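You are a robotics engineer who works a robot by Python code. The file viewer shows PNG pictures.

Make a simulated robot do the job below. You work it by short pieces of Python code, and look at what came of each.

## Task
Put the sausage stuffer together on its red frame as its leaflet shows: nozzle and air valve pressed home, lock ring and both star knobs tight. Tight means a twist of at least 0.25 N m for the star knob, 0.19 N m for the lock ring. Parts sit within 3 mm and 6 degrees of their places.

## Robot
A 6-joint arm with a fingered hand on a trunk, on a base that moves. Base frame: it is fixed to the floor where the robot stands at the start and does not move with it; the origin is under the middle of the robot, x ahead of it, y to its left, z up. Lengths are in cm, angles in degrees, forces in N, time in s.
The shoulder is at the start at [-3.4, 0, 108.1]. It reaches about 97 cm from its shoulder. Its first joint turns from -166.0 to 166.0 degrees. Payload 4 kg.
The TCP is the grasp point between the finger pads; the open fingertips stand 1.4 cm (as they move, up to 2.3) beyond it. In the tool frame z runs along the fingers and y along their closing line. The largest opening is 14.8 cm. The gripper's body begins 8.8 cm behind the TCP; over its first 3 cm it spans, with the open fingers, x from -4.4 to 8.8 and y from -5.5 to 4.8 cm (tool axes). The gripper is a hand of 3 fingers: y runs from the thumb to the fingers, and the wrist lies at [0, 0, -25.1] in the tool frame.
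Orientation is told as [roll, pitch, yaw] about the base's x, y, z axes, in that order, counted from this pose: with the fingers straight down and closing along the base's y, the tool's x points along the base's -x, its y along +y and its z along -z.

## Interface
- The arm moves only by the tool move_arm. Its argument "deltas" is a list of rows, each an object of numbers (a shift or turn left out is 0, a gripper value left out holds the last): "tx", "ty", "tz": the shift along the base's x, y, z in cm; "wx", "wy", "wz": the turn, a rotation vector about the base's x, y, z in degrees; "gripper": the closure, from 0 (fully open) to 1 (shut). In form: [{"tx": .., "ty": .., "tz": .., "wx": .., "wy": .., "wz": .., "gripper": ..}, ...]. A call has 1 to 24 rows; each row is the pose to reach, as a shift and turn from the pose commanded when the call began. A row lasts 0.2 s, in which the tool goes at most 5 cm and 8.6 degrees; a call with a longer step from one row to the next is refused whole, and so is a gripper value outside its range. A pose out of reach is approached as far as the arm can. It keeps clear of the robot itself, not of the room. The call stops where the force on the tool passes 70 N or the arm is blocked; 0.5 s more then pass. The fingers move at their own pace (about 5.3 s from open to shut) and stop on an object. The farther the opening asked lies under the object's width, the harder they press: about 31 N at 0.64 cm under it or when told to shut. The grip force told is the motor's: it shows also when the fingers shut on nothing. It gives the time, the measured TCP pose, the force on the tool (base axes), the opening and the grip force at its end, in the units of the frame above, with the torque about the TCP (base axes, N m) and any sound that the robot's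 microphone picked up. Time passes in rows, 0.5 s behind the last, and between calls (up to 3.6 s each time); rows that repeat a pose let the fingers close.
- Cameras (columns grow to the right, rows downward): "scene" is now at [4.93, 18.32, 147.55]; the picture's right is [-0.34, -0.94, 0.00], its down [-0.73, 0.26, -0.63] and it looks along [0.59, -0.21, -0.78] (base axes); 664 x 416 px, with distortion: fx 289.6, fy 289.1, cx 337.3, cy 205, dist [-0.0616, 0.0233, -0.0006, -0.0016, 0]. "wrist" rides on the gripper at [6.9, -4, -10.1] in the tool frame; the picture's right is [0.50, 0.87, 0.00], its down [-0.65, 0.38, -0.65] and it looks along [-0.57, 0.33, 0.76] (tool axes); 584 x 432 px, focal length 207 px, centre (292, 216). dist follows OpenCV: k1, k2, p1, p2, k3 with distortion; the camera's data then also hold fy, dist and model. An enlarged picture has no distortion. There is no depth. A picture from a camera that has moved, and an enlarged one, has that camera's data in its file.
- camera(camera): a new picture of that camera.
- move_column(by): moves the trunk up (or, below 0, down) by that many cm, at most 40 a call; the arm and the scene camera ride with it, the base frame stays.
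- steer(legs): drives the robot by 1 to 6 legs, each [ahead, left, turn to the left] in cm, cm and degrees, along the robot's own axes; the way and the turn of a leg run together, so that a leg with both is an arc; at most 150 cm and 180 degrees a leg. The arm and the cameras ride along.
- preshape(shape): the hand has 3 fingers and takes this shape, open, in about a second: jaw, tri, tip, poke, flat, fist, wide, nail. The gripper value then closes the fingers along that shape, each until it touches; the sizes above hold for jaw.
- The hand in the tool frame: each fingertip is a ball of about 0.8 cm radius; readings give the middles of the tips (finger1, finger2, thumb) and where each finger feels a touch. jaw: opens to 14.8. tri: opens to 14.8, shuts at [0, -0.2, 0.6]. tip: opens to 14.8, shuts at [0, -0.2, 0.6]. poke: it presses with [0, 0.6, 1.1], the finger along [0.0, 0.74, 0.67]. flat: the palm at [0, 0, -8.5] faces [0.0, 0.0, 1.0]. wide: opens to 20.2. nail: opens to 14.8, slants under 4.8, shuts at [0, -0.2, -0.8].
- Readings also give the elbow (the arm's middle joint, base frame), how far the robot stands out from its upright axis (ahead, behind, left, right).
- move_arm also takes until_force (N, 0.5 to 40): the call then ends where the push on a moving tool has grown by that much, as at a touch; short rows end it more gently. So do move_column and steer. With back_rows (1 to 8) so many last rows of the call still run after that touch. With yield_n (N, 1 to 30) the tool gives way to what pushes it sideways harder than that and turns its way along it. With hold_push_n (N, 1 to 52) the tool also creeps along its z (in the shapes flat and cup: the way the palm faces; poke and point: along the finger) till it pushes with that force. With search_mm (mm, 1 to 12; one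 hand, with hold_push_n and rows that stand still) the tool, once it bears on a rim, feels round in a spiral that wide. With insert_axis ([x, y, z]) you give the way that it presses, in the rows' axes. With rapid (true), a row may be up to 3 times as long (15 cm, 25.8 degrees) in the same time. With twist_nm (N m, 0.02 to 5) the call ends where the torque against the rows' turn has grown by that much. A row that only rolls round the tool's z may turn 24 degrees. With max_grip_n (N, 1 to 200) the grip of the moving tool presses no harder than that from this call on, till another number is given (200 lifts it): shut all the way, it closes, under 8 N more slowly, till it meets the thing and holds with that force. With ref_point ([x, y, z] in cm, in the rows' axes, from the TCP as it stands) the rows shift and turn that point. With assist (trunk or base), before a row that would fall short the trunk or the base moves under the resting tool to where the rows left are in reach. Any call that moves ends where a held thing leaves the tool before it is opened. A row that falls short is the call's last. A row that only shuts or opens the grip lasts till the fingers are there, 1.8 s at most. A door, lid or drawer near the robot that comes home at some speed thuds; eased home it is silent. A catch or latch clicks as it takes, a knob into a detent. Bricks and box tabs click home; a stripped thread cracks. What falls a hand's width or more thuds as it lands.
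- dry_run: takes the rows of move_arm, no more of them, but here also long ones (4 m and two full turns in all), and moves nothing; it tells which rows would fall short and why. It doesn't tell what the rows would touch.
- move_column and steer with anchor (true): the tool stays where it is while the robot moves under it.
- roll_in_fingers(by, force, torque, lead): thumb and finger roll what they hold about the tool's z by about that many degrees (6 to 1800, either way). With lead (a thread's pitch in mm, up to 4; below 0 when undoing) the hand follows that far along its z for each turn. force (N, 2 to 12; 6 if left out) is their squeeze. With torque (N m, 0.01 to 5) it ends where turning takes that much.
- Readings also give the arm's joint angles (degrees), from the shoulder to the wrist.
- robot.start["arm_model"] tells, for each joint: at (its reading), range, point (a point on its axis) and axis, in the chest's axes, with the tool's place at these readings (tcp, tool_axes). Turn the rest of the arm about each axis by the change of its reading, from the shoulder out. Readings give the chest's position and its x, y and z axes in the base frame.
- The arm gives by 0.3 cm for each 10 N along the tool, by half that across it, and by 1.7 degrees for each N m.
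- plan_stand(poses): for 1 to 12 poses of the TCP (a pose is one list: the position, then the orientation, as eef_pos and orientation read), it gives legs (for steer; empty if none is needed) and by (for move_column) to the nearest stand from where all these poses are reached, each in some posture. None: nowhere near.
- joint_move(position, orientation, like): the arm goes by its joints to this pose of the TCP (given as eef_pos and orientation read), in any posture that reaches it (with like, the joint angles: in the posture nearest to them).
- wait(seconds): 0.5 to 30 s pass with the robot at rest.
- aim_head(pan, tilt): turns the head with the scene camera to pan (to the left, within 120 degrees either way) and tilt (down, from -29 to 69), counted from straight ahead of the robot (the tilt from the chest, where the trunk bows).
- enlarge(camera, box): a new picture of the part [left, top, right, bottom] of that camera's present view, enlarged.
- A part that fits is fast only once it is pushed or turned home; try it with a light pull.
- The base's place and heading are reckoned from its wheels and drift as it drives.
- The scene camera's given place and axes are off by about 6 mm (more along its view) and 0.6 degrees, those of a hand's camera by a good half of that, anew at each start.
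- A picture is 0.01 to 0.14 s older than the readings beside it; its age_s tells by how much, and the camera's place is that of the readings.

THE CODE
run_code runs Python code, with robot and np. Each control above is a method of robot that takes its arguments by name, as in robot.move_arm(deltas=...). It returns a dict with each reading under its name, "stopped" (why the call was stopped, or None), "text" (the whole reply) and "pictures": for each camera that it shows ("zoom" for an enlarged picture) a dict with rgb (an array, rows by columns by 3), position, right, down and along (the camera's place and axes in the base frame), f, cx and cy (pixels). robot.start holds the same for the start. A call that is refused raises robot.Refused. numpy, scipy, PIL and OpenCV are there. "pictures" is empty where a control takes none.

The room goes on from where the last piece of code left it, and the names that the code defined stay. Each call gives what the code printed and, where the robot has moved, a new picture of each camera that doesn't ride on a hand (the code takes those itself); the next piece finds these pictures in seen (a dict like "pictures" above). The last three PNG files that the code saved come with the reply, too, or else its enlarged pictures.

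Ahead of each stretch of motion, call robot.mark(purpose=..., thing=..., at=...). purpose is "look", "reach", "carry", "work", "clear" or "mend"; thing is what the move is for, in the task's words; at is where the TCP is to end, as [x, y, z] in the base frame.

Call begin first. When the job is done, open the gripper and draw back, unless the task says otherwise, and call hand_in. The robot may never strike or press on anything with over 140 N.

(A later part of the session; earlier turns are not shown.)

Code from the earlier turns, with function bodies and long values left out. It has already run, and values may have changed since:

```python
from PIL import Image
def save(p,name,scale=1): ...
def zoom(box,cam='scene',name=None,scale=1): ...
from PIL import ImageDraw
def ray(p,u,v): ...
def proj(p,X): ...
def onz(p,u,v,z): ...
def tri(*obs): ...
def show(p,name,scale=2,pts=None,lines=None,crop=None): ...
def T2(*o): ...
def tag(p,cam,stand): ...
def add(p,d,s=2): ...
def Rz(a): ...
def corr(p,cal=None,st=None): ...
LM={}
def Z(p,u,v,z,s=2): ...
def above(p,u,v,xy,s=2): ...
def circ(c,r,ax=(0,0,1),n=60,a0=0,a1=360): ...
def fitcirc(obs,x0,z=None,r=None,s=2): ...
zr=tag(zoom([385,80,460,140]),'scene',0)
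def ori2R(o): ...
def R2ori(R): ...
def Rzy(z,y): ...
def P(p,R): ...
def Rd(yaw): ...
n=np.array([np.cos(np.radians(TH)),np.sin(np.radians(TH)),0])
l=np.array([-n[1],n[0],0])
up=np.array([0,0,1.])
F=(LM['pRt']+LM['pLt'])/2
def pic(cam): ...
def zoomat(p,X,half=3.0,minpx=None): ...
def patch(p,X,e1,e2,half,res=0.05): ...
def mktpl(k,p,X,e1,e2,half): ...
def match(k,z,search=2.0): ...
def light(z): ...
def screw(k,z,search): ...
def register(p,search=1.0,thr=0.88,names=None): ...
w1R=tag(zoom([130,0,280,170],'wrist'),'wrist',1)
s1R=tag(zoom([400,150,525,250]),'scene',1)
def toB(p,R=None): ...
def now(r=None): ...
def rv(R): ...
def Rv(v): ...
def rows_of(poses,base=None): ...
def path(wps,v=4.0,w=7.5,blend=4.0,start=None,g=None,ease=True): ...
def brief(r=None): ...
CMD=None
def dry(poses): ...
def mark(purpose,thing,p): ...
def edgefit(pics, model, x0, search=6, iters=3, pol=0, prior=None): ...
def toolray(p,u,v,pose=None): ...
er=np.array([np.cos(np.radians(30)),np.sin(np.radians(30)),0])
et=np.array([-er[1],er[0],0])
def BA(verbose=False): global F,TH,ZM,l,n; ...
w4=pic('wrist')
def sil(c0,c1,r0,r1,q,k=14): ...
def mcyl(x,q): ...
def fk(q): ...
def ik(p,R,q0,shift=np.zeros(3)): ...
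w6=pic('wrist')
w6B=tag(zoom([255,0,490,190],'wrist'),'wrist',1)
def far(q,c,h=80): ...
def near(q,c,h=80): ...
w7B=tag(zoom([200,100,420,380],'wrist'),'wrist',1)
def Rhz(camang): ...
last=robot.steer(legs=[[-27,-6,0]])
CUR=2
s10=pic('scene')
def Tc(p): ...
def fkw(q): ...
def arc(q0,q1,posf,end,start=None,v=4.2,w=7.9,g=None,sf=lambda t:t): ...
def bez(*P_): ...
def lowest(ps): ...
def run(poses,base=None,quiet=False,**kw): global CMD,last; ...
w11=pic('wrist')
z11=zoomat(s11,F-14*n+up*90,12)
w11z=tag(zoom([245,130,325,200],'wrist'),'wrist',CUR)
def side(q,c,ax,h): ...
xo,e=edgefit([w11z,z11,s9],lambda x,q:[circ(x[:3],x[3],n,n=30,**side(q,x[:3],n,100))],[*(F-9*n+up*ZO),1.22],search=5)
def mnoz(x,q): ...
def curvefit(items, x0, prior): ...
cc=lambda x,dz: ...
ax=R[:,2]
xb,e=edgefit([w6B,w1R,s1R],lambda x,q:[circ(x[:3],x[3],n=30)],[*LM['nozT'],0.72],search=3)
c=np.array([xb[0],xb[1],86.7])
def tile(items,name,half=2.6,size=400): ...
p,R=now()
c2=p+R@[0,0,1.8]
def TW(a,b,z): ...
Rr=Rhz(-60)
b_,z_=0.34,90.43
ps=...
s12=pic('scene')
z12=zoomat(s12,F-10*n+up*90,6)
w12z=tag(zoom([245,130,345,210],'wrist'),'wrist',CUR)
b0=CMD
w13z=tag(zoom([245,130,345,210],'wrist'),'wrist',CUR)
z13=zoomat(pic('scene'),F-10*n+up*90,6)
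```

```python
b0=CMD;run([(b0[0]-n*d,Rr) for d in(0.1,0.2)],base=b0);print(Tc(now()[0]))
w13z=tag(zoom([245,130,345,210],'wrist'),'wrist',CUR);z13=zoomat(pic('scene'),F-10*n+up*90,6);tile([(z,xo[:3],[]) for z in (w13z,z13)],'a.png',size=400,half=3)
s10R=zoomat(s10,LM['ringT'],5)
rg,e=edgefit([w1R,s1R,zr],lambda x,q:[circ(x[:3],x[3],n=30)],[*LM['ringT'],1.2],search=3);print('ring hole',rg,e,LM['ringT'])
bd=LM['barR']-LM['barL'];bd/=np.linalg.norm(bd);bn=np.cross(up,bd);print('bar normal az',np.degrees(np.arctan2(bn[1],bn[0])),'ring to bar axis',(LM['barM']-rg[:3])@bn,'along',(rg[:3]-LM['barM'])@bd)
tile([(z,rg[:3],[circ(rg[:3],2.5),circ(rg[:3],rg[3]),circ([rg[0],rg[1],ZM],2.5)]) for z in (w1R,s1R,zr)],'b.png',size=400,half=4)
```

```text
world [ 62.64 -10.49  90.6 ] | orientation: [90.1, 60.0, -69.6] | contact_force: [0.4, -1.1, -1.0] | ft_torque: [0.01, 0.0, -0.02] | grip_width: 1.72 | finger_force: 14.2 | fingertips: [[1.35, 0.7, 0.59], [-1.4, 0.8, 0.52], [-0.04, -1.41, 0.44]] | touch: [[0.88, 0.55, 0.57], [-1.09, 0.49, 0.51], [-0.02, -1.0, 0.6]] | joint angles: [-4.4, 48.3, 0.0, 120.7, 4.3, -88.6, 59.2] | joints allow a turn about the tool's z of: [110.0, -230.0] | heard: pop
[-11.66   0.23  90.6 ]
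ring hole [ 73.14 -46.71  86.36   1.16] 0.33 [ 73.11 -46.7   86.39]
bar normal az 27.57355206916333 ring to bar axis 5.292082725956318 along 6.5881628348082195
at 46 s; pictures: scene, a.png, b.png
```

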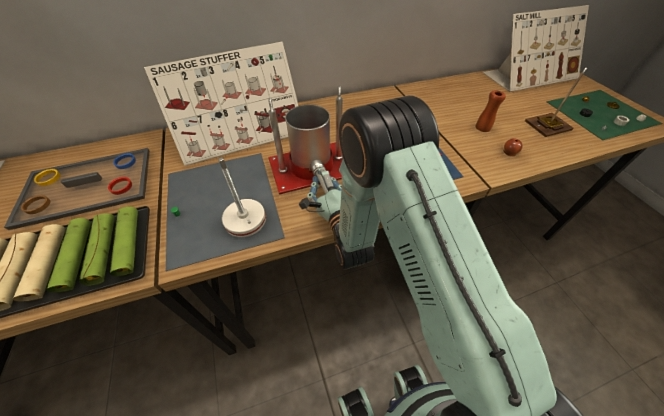

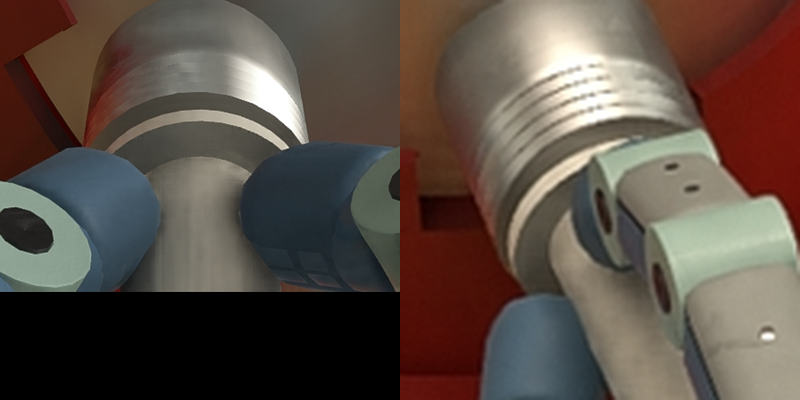

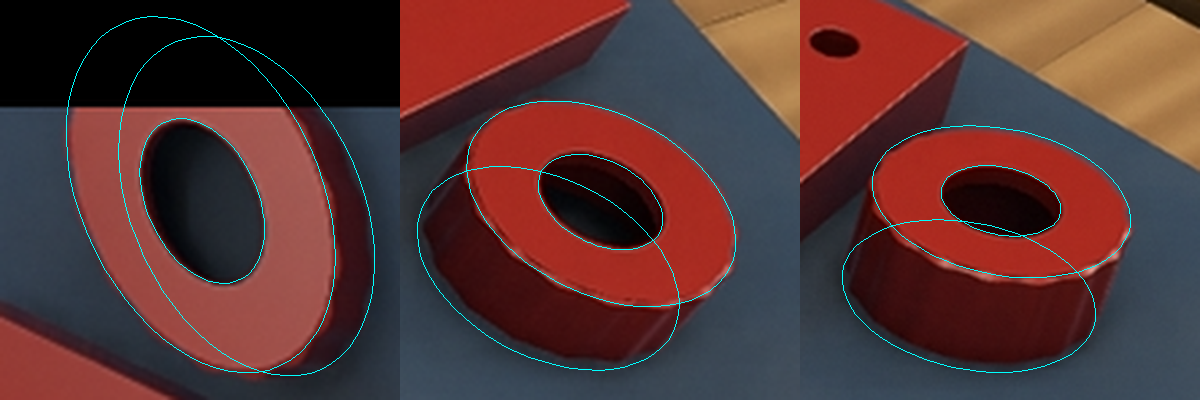

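```python
mark('mend','nozzle',TW(-11,b_,z_));z_=90.31
ps=[(TW(a,b_,z_),Rr) for a in(-12.2,-12.9,-12.9,-12.5,-12.1,-11.7,-11.4,-11.1,-10.85,-10.6,-10.4,-10.25)]
run(ps,base=CMD,until_force=22);print(Tc(now()[0]))
```

```text
world [ 63.37 -10.37  90.42] | orientation: [90.4, 60.0, -69.4] | contact_force: [-16.7, -7.1, 0.5] | ft_torque: [0.07, -0.11, 0.05] | grip_width: 1.75 | finger_force: 20.1 | fingertips: [[1.29, 0.79, 0.55], [-1.44, 0.88, 0.42], [-0.04, -1.41, 0.44]] | touch: [[0.97, 0.45, 0.48], [-0.93, 0.48, 0.5], [-0.08, -0.99, 0.46]] | joint angles: [-4.2, 48.7, 0.0, 119.2, 3.9, -87.5, 59.1] | joints allow a turn about the tool's z of: [110.0, -230.0] | heard: snap
[-10.93   0.09  90.42]
at 49 s; pictures: scene
```

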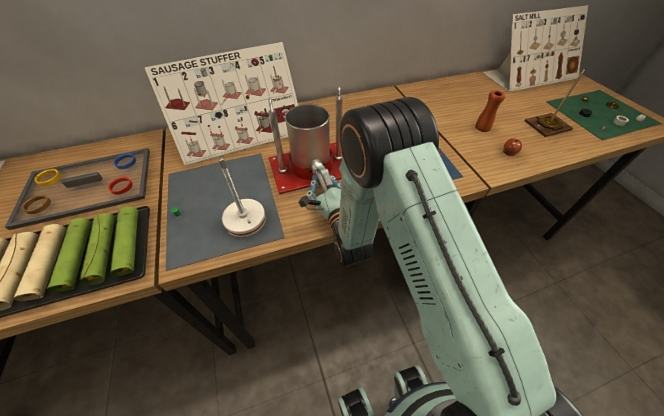

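```python
mark('work','nozzle',TW(-11.2,b_,z_))
run([(TW(a,b_,z_),Rr) for a in(-10.7,-11.1,-11.35,-11.45,-11.45)],base=CMD);print(Tc(now()[0]))
w13z=tag(zoom([245,130,345,210],'wrist'),'wrist',CUR);z13=zoomat(pic('scene'),F-10*n+up*90,6);tile([(z,xo[:3],[]) for z in (w13z,z13)],'a.png',size=400,half=3)
```

```text
world [ 62.85 -10.31  90.45] | orientation: [90.5, 60.0, -69.4] | contact_force: [3.4, 1.3, -0.9] | ft_torque: [0.06, -0.05, -0.02] | grip_width: 1.77 | finger_force: 20.0 | fingertips: [[1.29, 0.79, 0.55], [-1.44, 0.88, 0.42], [-0.04, -1.41, 0.44]] | touch: [[0.9, 0.53, 0.56], [-0.98, 0.43, 0.5], [-0.01, -0.96, 0.44]] | joint angles: [-4.3, 48.5, 0.0, 120.1, 4.1, -88.4, 59.2] | joints allow a turn about the tool's z of: [110.0, -230.0]
[-11.39   0.33  90.45]
at 50 s; pictures: scene, a.png
```

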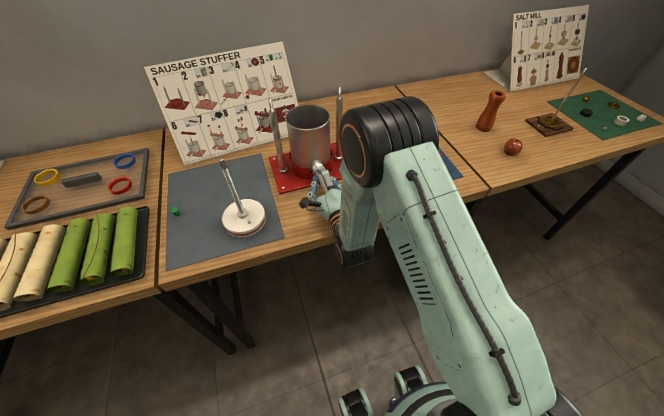

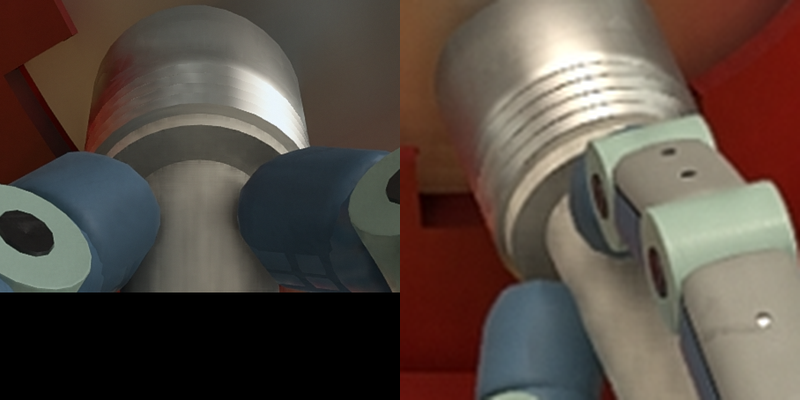

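```python
mark('clear','nozzle',TW(-23.5,b_,z_))
run([(TW(-11.2,b_,z_),Rr),(TW(-11.2,b_,z_),Rr,0.8)]+[(TW(a,b_,z_+dz),Rr,0.57) for a,dz in((-12.4,0),(-15,.1),(-18.5,.2),(-21.7,.3),(-23.5,.5))],base=CMD)
w14=pic('wrist');s14=pic('scene');w14z=tag(zoom([220,70,370,220],'wrist'),'wrist',CUR);z14=zoomat(s14,TW(-14,0,90.4),8)
def mnz(x,q):
    c0=TW(-9.4,x[0],x[1]);c1=TW(x[2],x[3],x[4]);ax=(c0-c1)/np.linalg.norm(c0-c1)
    return [circ(c1,0.70,ax,n=30)]+sil(c0-ax*0.8,c1+ax*1.5,x[5],x[6],q)
NZ,e=edgefit([w14z,z14],mnz,[0.12,90.38,-20.2,0.2,90.4,1.09,0.91],search=7);print(NZ,e)
show(corr(w14z),'a.png',1.5,lines=mnz(NZ,corr(w14z)));show(corr(z14),'b.png',1.5,lines=mnz(NZ,corr(z14)))
```

```text
world [ 51.48 -14.65  90.79] | orientation: [89.9, 60.1, -69.7] | contact_force: [-1.0, 0.0, 1.0] | ft_torque: [0.01, 0.01, -0.01] | grip_width: 6.4 | finger_force: 0.1 | fingertips: [[3.52, 1.99, 0.63], [-3.49, 1.97, 0.67], [-0.03, -4.03, 0.59]] | joint angles: [-6.1, 48.4, 0.0, 140.4, 6.1, -108.2, 60.9] | joints allow a turn about the tool's z of: [110.0, -230.0]
[ -0.    90.31 -20.11   0.12  90.37   1.09   0.9 ] 0.22
at 52 s; pictures: scene, a.png, b.png
```

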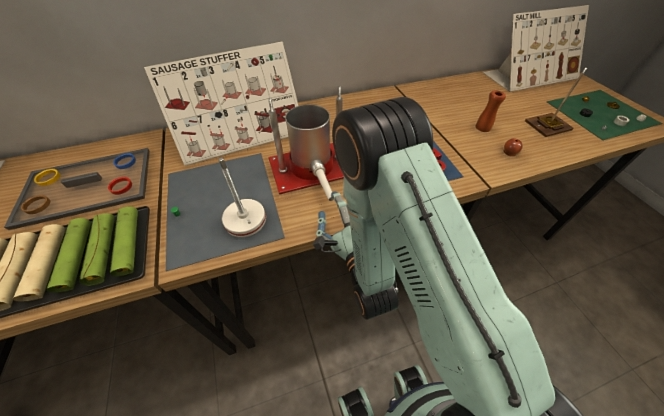

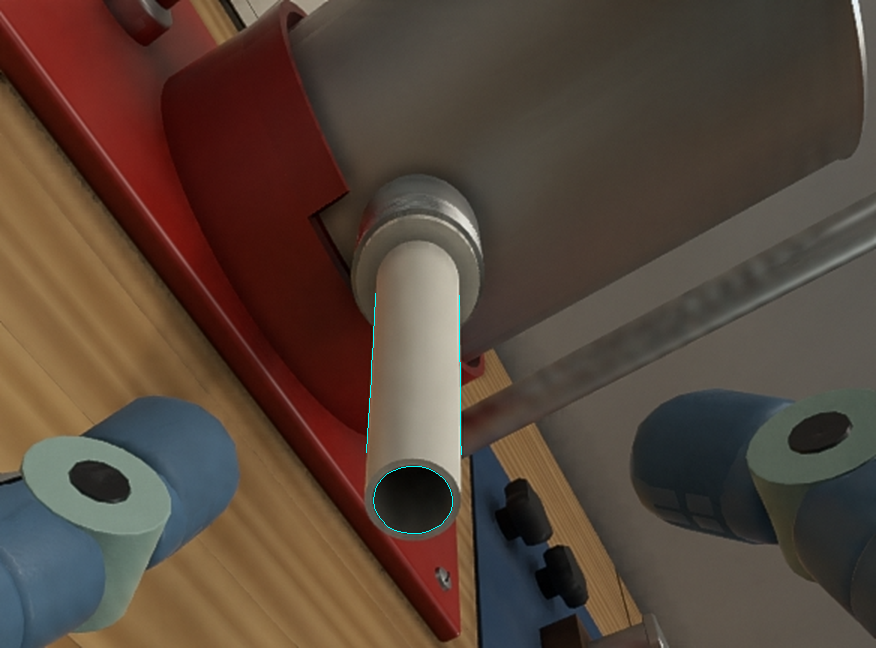

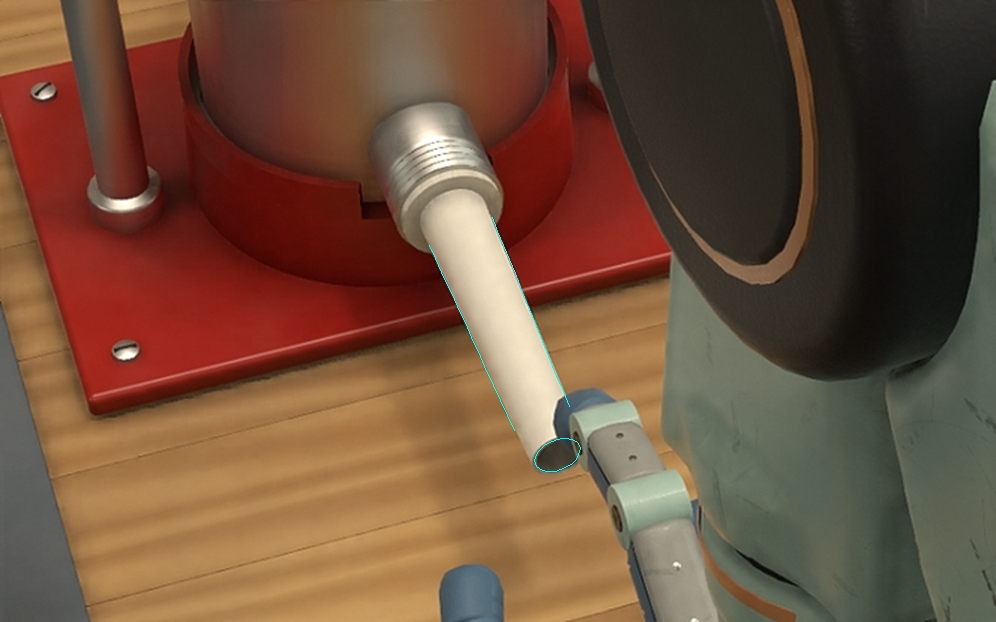

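```python
Rring=Rd(177.6);RG=np.array([73.13,-46.70,86.33]);p,R=now()
E=(RG+up*7,Rring);q1=ik(*E,[30,50,0,50,0,70,60])[0];print(q1)
ps,Qs=arc(last['joint angles'],q1,bez(p,TW(-26,-3,101),RG+up*15+8*l-5*n,E[0]),E,w=8.0)
print(len(ps),Qs[::5],lowest(ps),[Tc(q[0]).round(1) for q in ps[:5]]);dry(ps)
```

```text
[30.8 54.6 -0.  39.1  4.9 78.1 81.3]
15 [[  -5.71   45.14    0.    142.38    6.07 -104.64   61.41]
 [  -2.95   28.14    0.    147.56    5.92  -81.42   63.96]
 [   2.19   14.12    0.    145.62    5.77  -54.06   66.51]
 [   8.75    7.43    0.    137.75    5.62  -28.1    69.06]
 [  15.45    8.18    0.    125.63    5.47   -5.33   71.61]
 [  21.37   14.41    0.    110.18    5.32   15.29   74.16]
 [  26.05   24.57    0.     91.35    5.17   35.36   76.71]
 [  29.29   38.39    0.     67.66    5.02   56.63   79.26]] [87.4, 90.4, 93.1, 94.9, 96.0, 96.4, 96.5, 96.4, 96.0, 95.4, 94.4, 93.2, 91.7, 90.6, 89.9] [array([-23.8,  -0.2,  91.9]), array([-24.1,  -1.5,  93.7]), array([-24.1,  -3.6,  95.4]), array([-23.9,  -6. ,  96.7]), array([-23.5,  -8.9,  97.7])]
would fall short: row 3 (row 3: joint 3 at its end (1 is at the shoulder); short by 1.8 cm and 5.0 degrees; another posture of the arm reaches the last pose; with assist the robot looks for a place from which the rows are in reach)
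fingertips at the last pose, as now bent (base frame): [[76.7, -49.0, 92.8], [69.7, -48.7, 92.8], [73.4, -42.8, 92.8]]
at 52 s; pictures: scene
```

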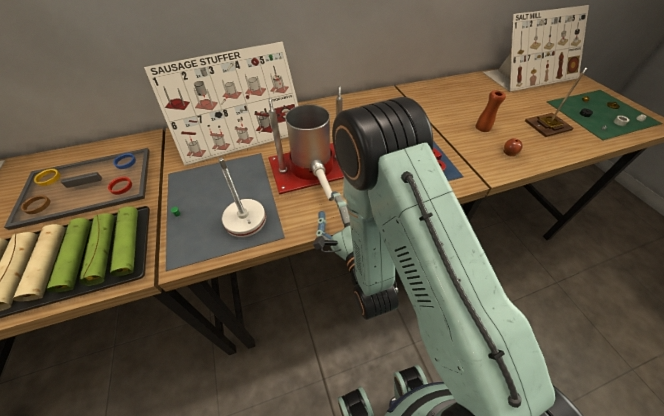

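```python
def clear_noz(ps,pts):
    out=[]
    for q in ps:
        X=Tc(q[0]+np.array(pts)@q[1].T);da=np.maximum(0,-20.11-X[:,0]);dr=np.maximum(0,np.hypot(X[:,1]-0.1,X[:,2]-90.37)-1.0);out.append(round(float(np.hypot(da,dr).min()),1))
    return out
ps,Qs=arc(last['joint angles'],q1,bez(p,TW(-22.5,-9,96),RG+up*14+8*l-3*n,E[0]),E,w=8.0)
print(len(ps),Qs[:,3].max(),lowest(ps),clear_noz(ps,last['fingertips']));dry(ps)
```

```text
15 144.57121061014035 [86.9, 88.9, 91.1, 92.5, 93.5, 93.9, 94.1, 94.2, 94.2, 93.9, 93.4, 92.6, 91.4, 90.5, 89.9] [3.3, 2.5, 2.5, 4.5, 7.3, 10.4, 13.5, 16.6, 19.8, 22.8, 25.7, 28.3, 30.8, 32.2, 32.8]
every row is in reach
fingertips at the last pose, as now bent (base frame): [[76.7, -49.0, 92.8], [69.7, -48.7, 92.8], [73.4, -42.8, 92.8]]
at 52 s; pictures: scene
```

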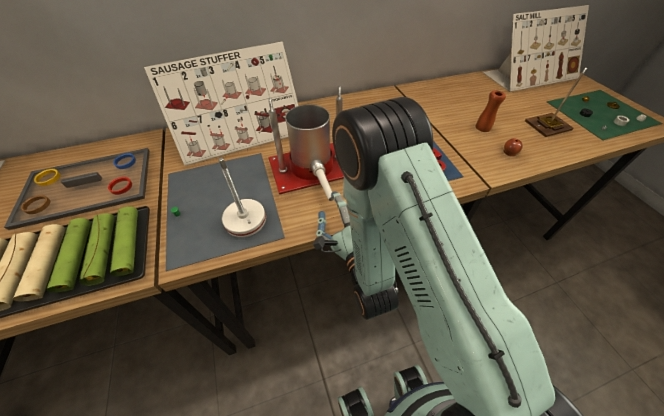

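```python
mark('reach','lock ring',RG+up*1)
run(ps,base=CMD)
last=robot.preshape(shape='flat');brief()
w15=pic('wrist');show(w15,'a.png',1.5)
```

```text
world [ 73.16 -46.69  93.38] | orientation: [-0.1, -0.1, 177.1] | contact_force: [-0.1, -0.4, -0.7] | ft_torque: [0.01, -0.02, -0.01] | grip_width: 6.38 | finger_force: 0.0 | fingertips: [[3.52, 1.99, 0.63], [-3.49, 1.97, 0.67], [-0.03, -4.03, 0.59]] | joint angles: [30.8, 55.2, 0.0, 38.0, 5.0, 78.9, 81.5] | joints allow a turn about the tool's z of: [90.0, -250.0]
world [ 73.18 -46.68  93.37] | orientation: [0.0, -0.1, 177.1] | contact_force: [-0.1, 0.2, -0.5] | ft_torque: [-0.02, 0.01, 0.01] | grip_width: 14.21 | finger_force: 0.0 | fingertips: [[1.4, 1.29, 1.47], [-1.8, 1.07, 1.46], [-0.04, 3.15, -0.8]] | joint angles: [30.8, 55.0, 0.0, 38.2, 4.9, 78.7, 81.4]
at 56 s; pictures: scene, a.png
```

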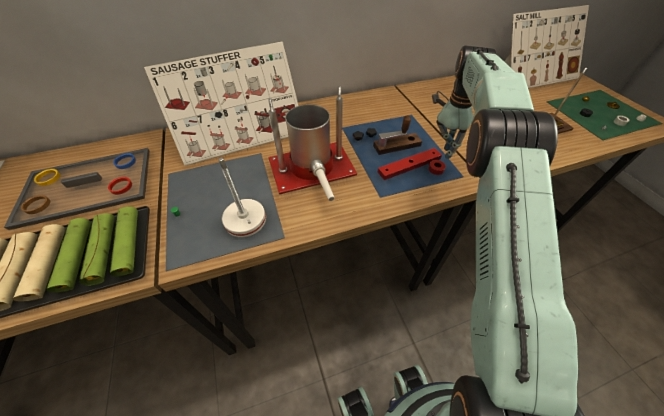

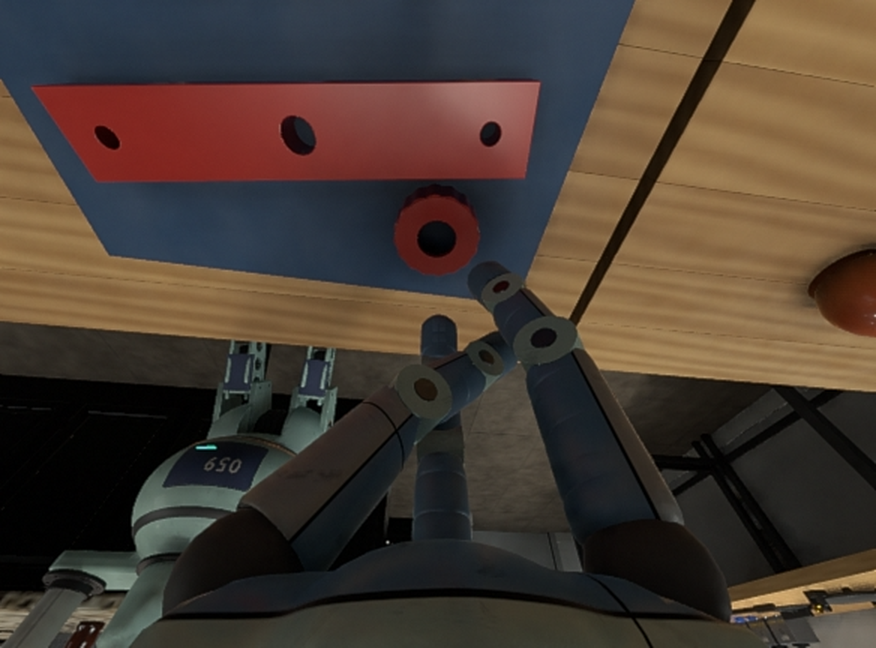

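```python
register(w15,names=['mR_FL','mR_FR']);add(w15,dict(barL=(107,137),barM=(298,135),barR=(491,133.5)),1.5)
w15z=tag(zoom([240,105,345,200],'wrist'),'wrist',CUR);w15b=tag(zoom([10,30,380,150],'wrist'),'wrist',CUR);BA()
rg,e=edgefit([w15z,w1R,s1R,s10R],lambda x,q:[circ(x[:3],x[3],n=30)],[*RG,1.17],search=6);print('ring hole',rg,e)
def mr(x,q): return [circ([rg[0],rg[1],x[0]],x[1],n=30,**near(q,rg[:3],70))]+sil(rg[:3]-up*.3,rg[:3]-up*1.8,x[1],x[1],q,5)
x,e=edgefit([w15z,s1R,s10R],mr,[84.2,2.47],search=4);print(x,e)
tile([(z,rg[:3],[circ(rg[:3],rg[3])]+mr(x,corr(z))) for z in (w15z,s10R)],'a.png',size=450,half=4)
p,R=now()
for nm,w_,s_,pts,pose in(('r4.03',w14z,1.5,[(822,433)],None),('r2.95',w6,1.5,[(627,312),(548,264)],None),('r1.5',w11,2,[(775,425),(679,372)],None),('r6.4',w4,2,[(934,411),(847,308)],None)):
    q=corr(w_);q0=corr(w15);Rc=np.stack([q['right'],q['down'],q['along']],1);R0c=np.stack([q0['right'],q0['down'],q0['along']],1)
    for u,v in pts:
        d=R.T@R0c@Rc.T@ray(q,u/s_,v/s_)[1];o=R.T@(q0['position']-p);t=(-0.9-o@et)/(d@et);X=o+t*d;print(nm,round(X@er,2),round(X[2],2))
print(o)
```

```text
wrist matched ['mR_FL']
rms 0.52 n 142
scene [ 0.35  0.03 -1.09  0.62 -0.03 -0.49] [0.07 0.06 0.06]
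wrist [-0.03 -0.27 -0.02 -0.04 -0.25  0.26] [0.03 0.05 0.05]
stand {1: array([0., 0., 0.]), 0: array([-0.08, -0.17, -0.21]), 2: array([-0.28,  0.2 ,  0.34])}
F [73.64 -6.55 85.03] [ 73.57  -6.55 109.94] TH 20.57 ZM 84.03
ring hole [ 73.12 -46.63  86.36   1.17] 0.23
[84.39  2.52] 0.28
r4.03 5.42 -1.38
r2.95 5.63 -4.3
r2.95 4.6 -1.19
r1.5 4.69 -3.98
r1.5 3.3 -1.05
r6.4 6.79 -4.91
r6.4 7.07 -1.48
[ 7.07 -4.03 -9.97]
at 56 s; pictures: a.png
```

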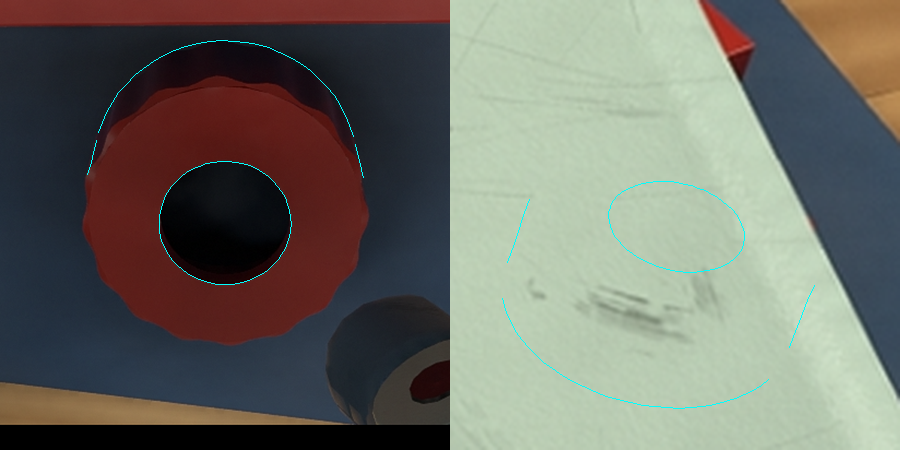

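```python
G=np.array([rg[0],rg[1],86.55]);mark('reach','lock ring',G);b0=CMD
last=robot.preshape(shape='jaw')
p,R=now()
ps=[(G+up*z,Rring,0.58) for z in np.linspace(p[2]-G[2],2.2,14)[1:]]+[(G+up*z,Rring,0.58) for z in(1.7,1.1,0.5,0.15,0)]
run(ps,base=(p,R))
w16z=tag(zoom([200,130,390,290],'wrist'),'wrist',CUR);show(w16z,'a.png',1.2)
```

```text
world [ 73.03 -46.67  86.54] | orientation: [0.0, -0.1, 177.1] | contact_force: [-0.9, 0.2, 1.0] | ft_torque: [0.0, 0.04, 0.02] | grip_width: 6.19 | finger_force: 0.0 | fingertips: [[3.24, 1.89, 0.59], [-3.29, 1.98, 0.57], [0.0, -3.94, 0.57]] | joint angles: [30.2, 58.1, 0.0, 43.4, 5.1, 70.5, 81.2] | joints allow a turn about the tool's z of: [90.0, -250.0]
at 61 s; pictures: scene, a.png
```

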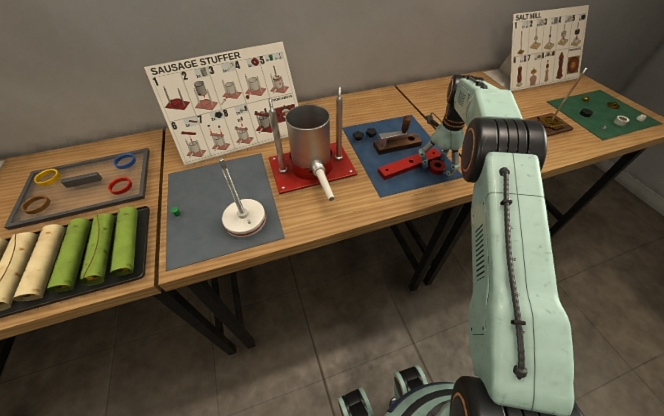

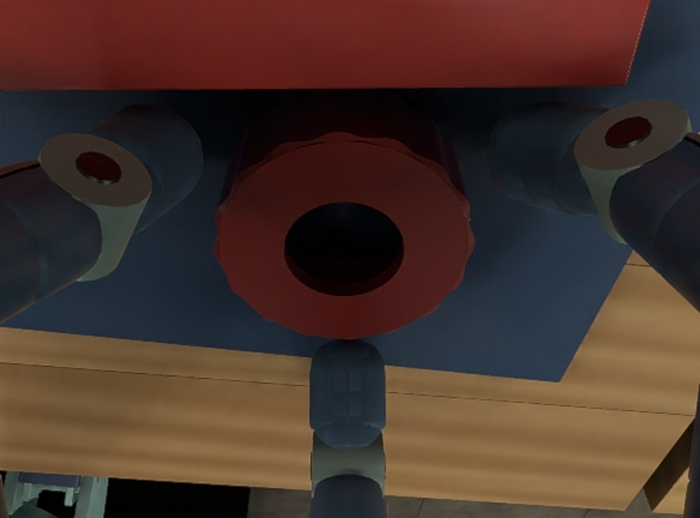

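```python
run([(G+[0.05,0.03,0],Rring),(G+[0.05,0.03,0],Rring,0.8)],base=CMD,max_grip_n=12)
p,R=now();E=(TW(-24.0,0.12,90.37),Rr);q1=ik(*E,[0,40,0,110,0,-80,60])[0]
ps,Qs=arc(last['joint angles'],q1,bez(p,p+up*14-n*1,RG+up*14+12*l-5*n,TW(-23.3,-8,95),E[0]),E,w=8.0,sf=lambda t:(t-0.06*(1-np.exp(-t/0.06)))/0.94)
ringpts=np.vstack([circ([0,0,2.3],2.5,n=13),circ([0,0,0.6],3.9,n=3,a0=30,a1=270)])
print(len(ps),Qs[:,3].max(),Qs[:,3].min(),lowest(ps),clear_noz(ps,ringpts),[(q[0]-p).round(1) for q in ps[:4]]);dry(ps)
```

```text
world [ 73.03 -46.68  86.52] | orientation: [0.0, -0.1, 177.1] | contact_force: [-0.1, 0.4, 0.3] | ft_torque: [-0.01, 0.0, -0.02] | grip_width: 4.71 | finger_force: 11.9 | fingertips: [[2.6, 1.49, 0.48], [-2.52, 1.35, 0.45], [-0.06, -3.05, 0.54]] | touch: [[2.08, 1.29, 0.47], [-2.05, 1.11, 0.54], [-0.02, -2.55, 0.49]] | joint angles: [30.2, 58.1, 0.0, 43.4, 5.1, 70.4, 81.2] | joints allow a turn about the tool's z of: [90.0, -250.0]
15 145.14041386233552 45.28718942721294 [85.0, 88.7, 91.4, 93.2, 94.3, 94.9, 95.0, 94.8, 94.4, 93.8, 92.3, 90.4, 87.9, 86.2, 85.4] [32.9, 31.9, 30.3, 28.2, 25.5, 22.5, 19.1, 15.6, 11.9, 8.4, 5.2, 2.9, 1.2, 1.6, 2.2] [array([-0.2,  0. ,  1.9]), array([-1. ,  0.7,  5.5]), array([-2.3,  2.1,  8.2]), array([-3.9,  4. ,  9.8])]
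every row is in reach
fingertips at the last pose, as now bent (base frame): [[51.9, -14.7, 93.4], [52.8, -17.1, 88.9], [51.0, -12.2, 88.9]]
at 63 s; pictures: scene
```

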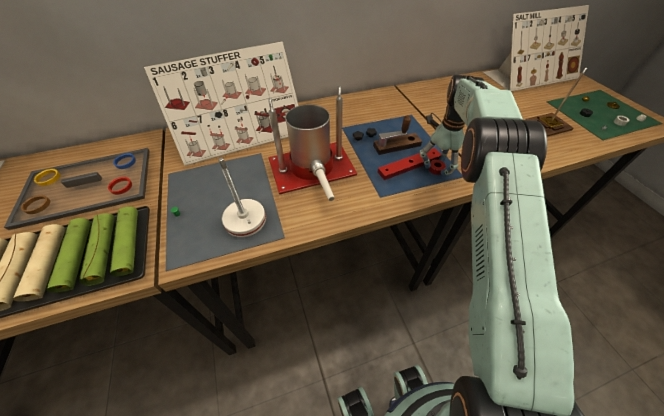

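```python
E=(TW(-24.2,0.12,90.37),Rr);q1=ik(*E,[0,40,0,110,0,-80,60])[0]
ps,Qs=arc(last['joint angles'],q1,bez(p,p+up*14-n*1,RG+up*14+12*l-5*n,TW(-23.7,-8,94.5),E[0]),E,w=6.8,v=3.7,sf=lambda t:(t-0.06*(1-np.exp(-t/0.06)))/0.94)
mark('carry','lock ring',TW(-11.2,0.1,90.35))
run(ps);print(Tc(now()[0]))
s17=pic('scene');w17z=tag(zoom([215,110,375,260],'wrist'),'wrist',CUR);z17=zoomat(s17,TW(-19,0,90.4),8)
NZ,e=edgefit([w14z,z14],mnz,NZ,search=5);print('nozzle',NZ,e)
def ringfit(pics,c0,ax0,search=8):
    def m(x,q):
        ax=ax0+x[3]*l+x[4]*up;ax=ax/np.linalg.norm(ax)
        return [circ(x[:3],1.17,ax,n=30),circ(x[:3]+2.08*ax,2.5,ax,n=25,**side(q,x[:3],ax,60))]+sil(x[:3]+.3*ax,x[:3]+1.8*ax,2.5,2.5,q,4)
    x,e=edgefit(pics,m,[*c0,0,0],search=search,prior=[1,1,1,.05,.05]);print('ring face',Tc(x[:3]),'tilt',np.degrees(x[3:]),e);return x,m
p,R=now();x,m=ringfit([w17z,z17],p+0.17*R[:,2],R[:,2],12)
tile([(z,x[:3]+n,m(x,corr(z))) for z in (w17z,z17)],'a.png',size=550,half=4.5)
```

```text
world [ 50.92 -14.86  90.37] | orientation: [90.3, 59.4, -69.4] | contact_force: [-0.1, 0.3, -0.7] | ft_torque: [0.05, -0.03, 0.0] | grip_width: 4.71 | finger_force: 12.8 | fingertips: [[2.53, 1.38, 0.48], [-2.56, 1.45, 0.51], [-0.06, -3.05, 0.54]] | touch: [[2.08, 1.15, 0.52], [-2.12, 1.1, 0.5], [0.1, -2.62, 0.51]] | joint angles: [-5.9, 49.6, 0.0, 140.9, 5.8, -110.0, 60.5] | joints allow a turn about the tool's z of: [110.0, -230.0]
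[-24.16   0.19  90.37]
nozzle [  0.08  90.49 -20.3    0.11  90.48   1.08   0.88] 0.18
ring face [-24.09   0.22  90.41] tilt [-0.77 -0.76] 0.94
at 67 s; pictures: scene, a.png
```

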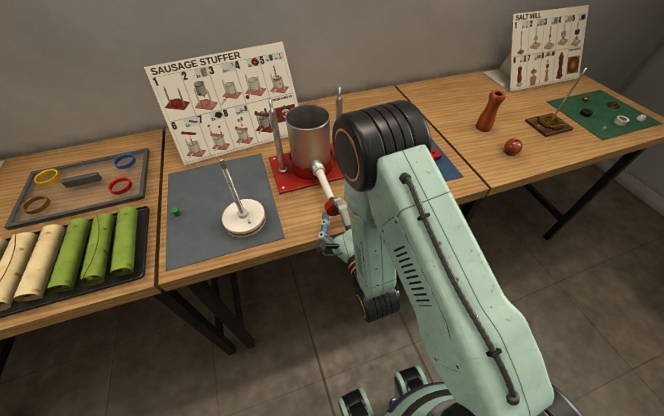

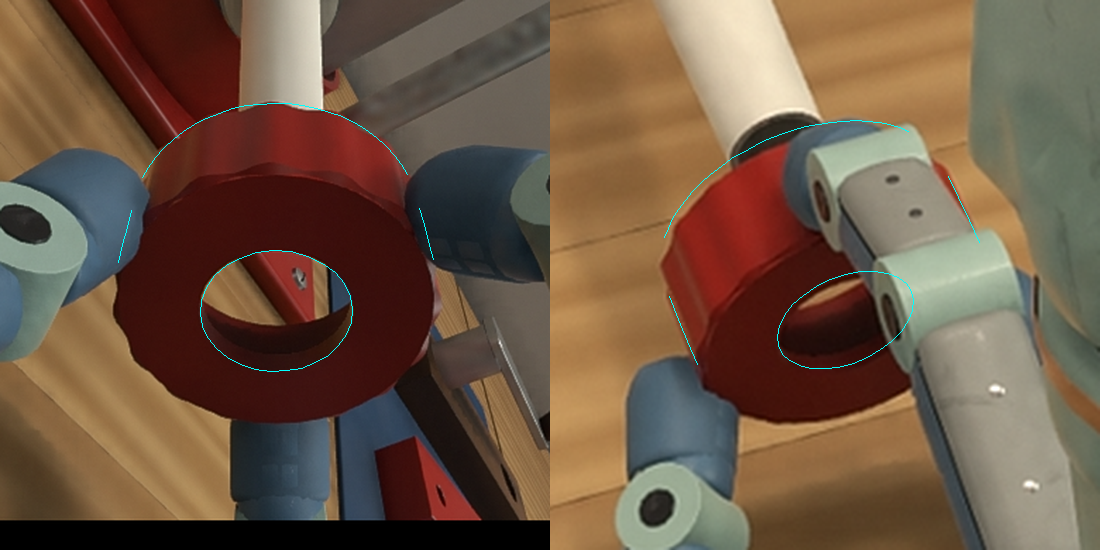

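```python
p,R=now();ps=[(TW(a,0.1,90.39),Rr) for a in list(np.arange(-23.2,-12.5,1.0))+[-12.6,-12.2,-11.9,-11.6,-11.35,-11.15,-11.0,-10.85]]
run(ps,until_force=5);print(Tc(now()[0]))
s18=pic('scene');w18z=tag(zoom([215,110,375,260],'wrist'),'wrist',CUR);z18=zoomat(s18,TW(-12,0,90.4),8)
tile([(z,TW(-9.5,0.1,90.4),[]) for z in (w18z,z18)],'a.png',size=550,half=4.5)
```

```text
world [ 63.23 -10.41  90.4 ] | orientation: [89.8, 60.2, -69.7] | contact_force: [-3.8, -1.4, -1.0] | ft_torque: [-0.01, -0.02, 0.02] | grip_width: 4.71 | finger_force: 11.8 | fingertips: [[2.53, 1.38, 0.48], [-2.56, 1.44, 0.54], [-0.06, -3.05, 0.54]] | touch: [[2.14, 1.12, 0.52], [-2.13, 1.14, 0.57], [0.02, -2.6, 0.51]] | joint angles: [-3.9, 48.4, 0.0, 119.7, 3.5, -87.5, 59.3] | joints allow a turn about the tool's z of: [110.0, -230.0]
[-11.07   0.03  90.4 ]
at 73 s; pictures: scene, a.png
```

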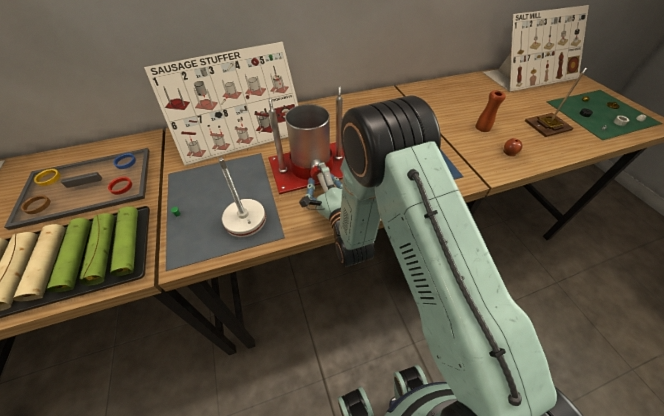

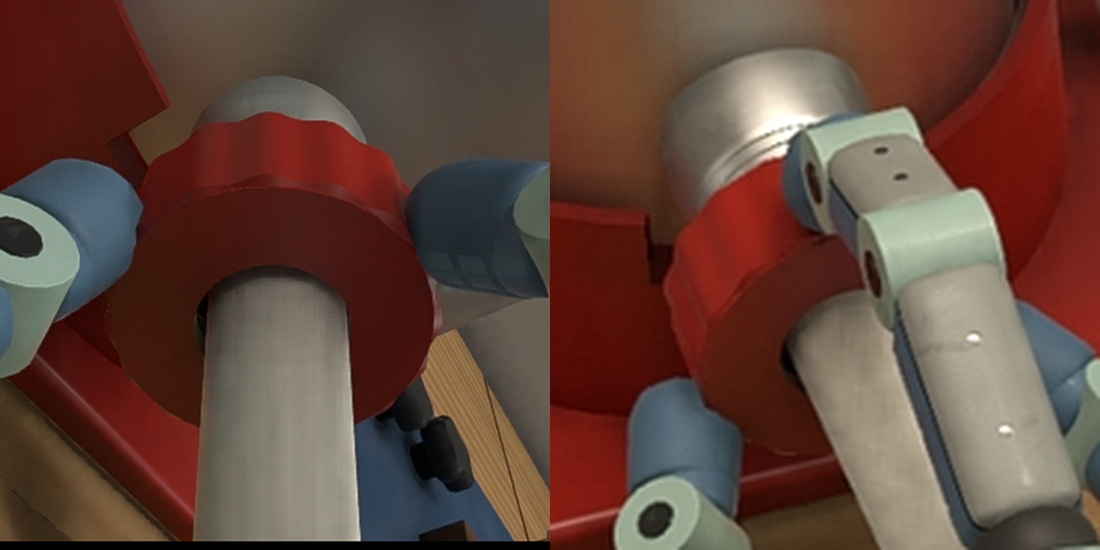

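```python
AXB,AXZ=0.08,90.38
def tilt(phi,aface,th=20,h=0.8,d=0.4):
    r=np.sqrt(3.0**2-h*h)/0.866;t=np.radians(th);uA=-r/2+h*np.cos(t);zA=0.55-h*np.sin(t)
    R=Rv(n*phi)@Rv(l*th)@Rhz(-60)
    return TW(aface+d,AXB,AXZ)-uA*(R@er)-zA*R[:,2],R
def handpts(r):
    j2=np.interp(r,[1.5,2.95,4.03,6.4],[3.3,4.6,5.42,7.07]);j1=np.interp(r,[1.5,2.95,4.03,6.4],[4.69,5.63,6.15,6.79]);out=[]
    for az in(30,150,270):
        e=Rz(az)[:,0];t=Rz(az)[:,1]
        for rr,z in((r,0.6),(j2,-1.35),(j1,-4.5)):
            for s in(-.9,.9): out.append(e*(rr+0.9)+t*s+up*z)
    return np.vstack([out,circ([0,0,-9],4.9,n=13),circ([0,0,-13],4.9,n=13),circ([0,0,-20],5,n=13),[[8.8,-5.5,-8.8],[8.8,-2.5,-8.8],[6.0,-5.8,-8.8],[8.8,-5.5,-13]]])
for phi in range(-100,111,15):
    p,R=tilt(phi,-10.95);X=p+handpts(4.2)@R.T;print(phi,X[:,2].min().round(2),X[:,2].argmin(),ik(p,R,[0,40,0,110,0,-80,60+phi])[0])
print(Tc(tilt(0,-10.95)[0]),tilt(0,-10.95)[1]@er)
```

```text
-100 79.62 60 [-15.9  52.4   0.  111.4  35.  -89.1 -45.6]
-85 82.0 57 [-16.2  48.7   0.  113.4  36.1 -82.7 -32.6]
-70 84.15 17 [-15.7  45.   -0.  115.3  35.4 -76.1 -19.3]
-55 84.81 16 [-14.3  41.5  -0.  117.3  32.7 -69.6  -5.3]
-40 85.29 14 [-12.3  38.5  -0.  118.9  27.8 -63.7  10. ]
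-25 86.09 14 [ -9.6  36.2  -0.  120.3  20.7 -59.   26.8]
-10 87.19 14 [ -6.4  34.8   0.  121.2  11.5 -56.2  45.2]
5 87.6 9 [ -3.   34.4  -0.  121.7   1.3 -55.6  64.4]
20 86.43 9 [  0.3  35.2  -0.  121.6  -8.5 -57.6  83.4]
35 85.52 9 [  3.3  37.    0.  120.9 -16.8 -61.7 101. ]
50 84.95 9 [  5.8  39.7  -0.  119.8 -23.  -67.3 117.1]
65 84.36 10 [  7.5  43.    0.  118.3 -26.9 -73.8 131.7]
80 83.87 10 [  8.4  46.7   0.  116.5 -28.6 -80.6 145.4]
95 83.82 10 [  8.5  50.5  -0.  114.5 -28.4 -87.4 158.6]
110 82.84 47 [  7.7  54.1   0.  112.5 -26.3 -93.7 171.8]
[-10.5    0.08  91.34] [0.32 0.12 0.94]
at 73 s; pictures: none, as the robot has not moved
```

```python
p,R=now();af=-10.95
ps=[(p-0.15*n,R,0.6)]
for t in np.linspace(0,1,11)[1:]:
    s=min(1,t/0.5);q=tilt(-60*(t-0.25*(1-np.exp(-t/0.25)))/(1-0.25*(1-np.exp(-4))),af-0.7*np.sin(np.pi*t)**0.6 if t<1 else af,20*s,1.5-0.7*s);ps.append((*q,0.54))
print([round(float((q[0]+handpts(4.2)@q[1].T)[:,2].min()),1) for q in ps],[round(np.linalg.norm(rv(b[1]@a[1].T)),1) for a,b in zip(ps[:-1],ps[1:])])
mark('reach','lock ring',ps[-1][0])
run(ps,base=CMD);print(Tc(now()[0]),Tc(ps[-1][0]))
def look_ring(name='a.png',half=5.5):
    s=pic('scene');w=pic('wrist');X=TW(-9.5,0.1,90.4);zw=zoomat(w,X,half+1);zs=zoomat(s,TW(-14,0,90.4),9)
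    tile([(zw,X,[]),(zs,X,[])],name,size=500,half=half);return zw,zs
zw,zs=look_ring();show(zs,'b.png',1.4)
```

```text
[85.4, 86.3, 86.6, 86.5, 86.4, 86.3, 85.8, 85.4, 85.1, 84.9, 84.6] [np.float64(4.2), np.float64(5.4), np.float64(6.4), np.float64(7.2), np.float64(7.7), np.float64(7.1), np.float64(7.4), np.float64(7.6), np.float64(7.7), np.float64(7.8)]
world [63.47 -9.47 90.97] | orientation: [80.0, -1.1, -87.1] | contact_force: [-0.5, -0.3, -0.7] | ft_torque: [-0.01, 0.02, 0.0] | grip_width: 6.82 | finger_force: 0.1 | fingertips: [[3.6, 2.18, 0.62], [-3.58, 2.11, 0.62], [0.03, -4.15, 0.55]] | joint angles: [-14.7, 42.5, 0.0, 116.7, 33.6, -71.5, -9.7] | joints allow a turn about the tool's z of: [180.0, -160.0]
[-10.52   0.83  90.97] [-10.5    0.91  90.86]
at 76 s; pictures: scene, a.png, b.png
```

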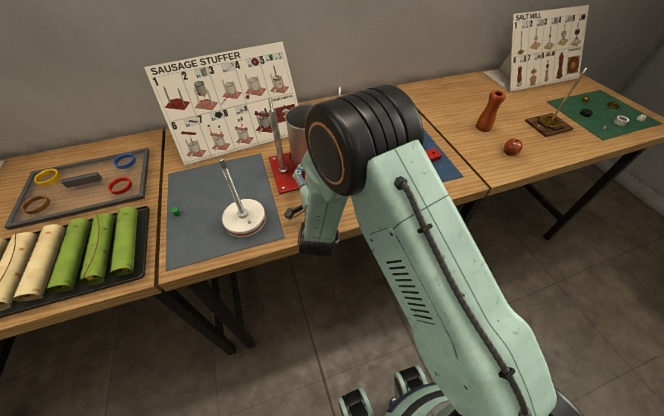

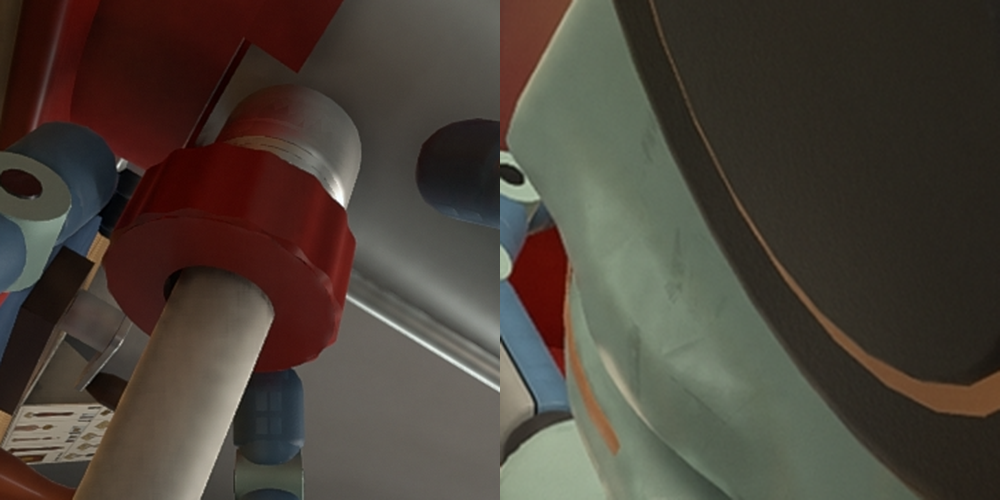

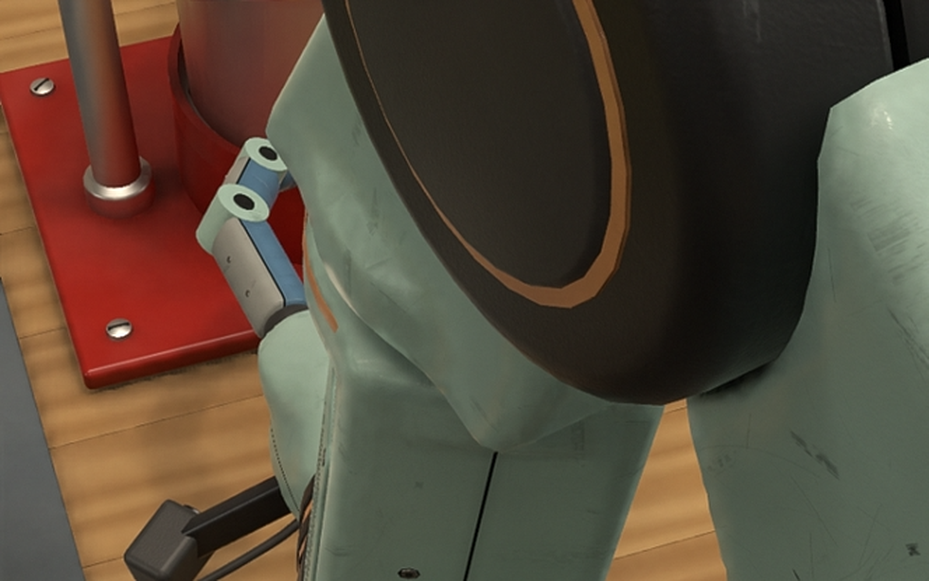

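```python
def ringpos(zw,a0,search=10):
    def m(x,q):
        c=TW(*x[:3]);ax=n+x[3]*l+x[4]*up;ax=ax/np.linalg.norm(ax);sd=side(q,c,ax,50)
        return [circ(c,2.45,ax,n=40,a0=sd['a1']+35,a1=sd['a0']+325),circ(c+2.08*ax,2.47,ax,n=30,**side(q,c,ax,62)),circ(c,1.17,ax,n=14,**side(q,c,ax,80))]+sil(c+.3*ax,c+1.8*ax,2.5,2.5,q,5)
    x,e=edgefit([zw],m,[a0,AXB,AXZ,0,0],search=search,prior=[1,.03,.03,.01,.01]);print('ring face',x[:3],'tilt',np.degrees(x[3:]),e);return x,m(x,corr(zw))
x,Ls=ringpos(zw,-10.95)
p,R=now();print('tips',Tc(p+np.array(last['fingertips'])@R.T))
tile([(zw,TW(-10,0,90.4),Ls)],'a.png',size=500,half=4.5)
```

```text
ring face [-11.06  -0.09  90.27] tilt [-1.78 -3.32] 0.36
tips [[ -8.49   4.01  92.94]
 [-10.64  -2.84  93.01]
 [-10.71   0.84  86.79]]
at 76 s; pictures: a.png
```

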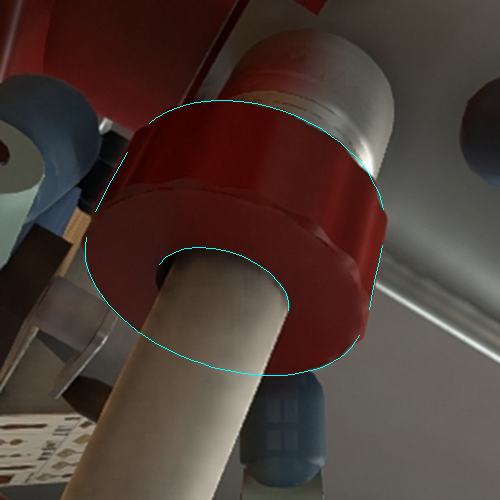

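```python
run([(*CMD,1.0)],base=CMD,max_grip_n=10)
def tips():
    p,R=now();X=Tc(p+np.array(last['fingertips'])@R.T);print('tcp',Tc(p),'tips a',X[:,0],'rad',np.hypot(X[:,1]-AXB,X[:,2]-AXZ),'F',np.array(last.get('mean force',last['contact_force']))@np.stack([n,l,up],1),'Mx',round(float((np.array(last['ft_torque'])+np.cross((p-TW(-10,AXB,AXZ))/100,last['contact_force']))@n),2))
tips();zw=zoomat(pic('wrist'),TW(-10,0,90.4),6);x,Ls=ringpos(zw,-11);tile([(zw,TW(-10,0,90.4),[])],'a.png',size=500,half=5)
```

```text
world [63.46 -9.45 90.97] | orientation: [79.9, -1.2, -87.1] | contact_force: [-0.5, 0.5, -0.5] | mean force: [-0.87, -0.15, -0.06] | ft_torque: [0.0, 0.02, 0.0] | grip_width: 4.87 | finger_force: 9.8 | fingertips: [[1.84, 1.12, 0.47], [-2.9, 1.73, 0.51], [0.01, -3.43, 0.61]] | touch: [[1.42, 0.88, 0.58], [-2.72, 1.32, 0.5], [-0.11, -2.96, 0.47]] | joint angles: [-14.7, 42.5, 0.0, 116.8, 33.6, -71.4, -9.7] | joints allow a turn about the tool's z of: [180.0, -160.0]
tcp [-10.52   0.85  90.97] tips a [ -9.34 -10.61 -10.54] rad [2.83 3.16 2.98] F [-0.87  0.17 -0.06] Mx -0.0
ring face [-11.14  -0.06  90.25] tilt [-0.8  -0.13] 0.72
at 78 s; pictures: scene, a.png
```

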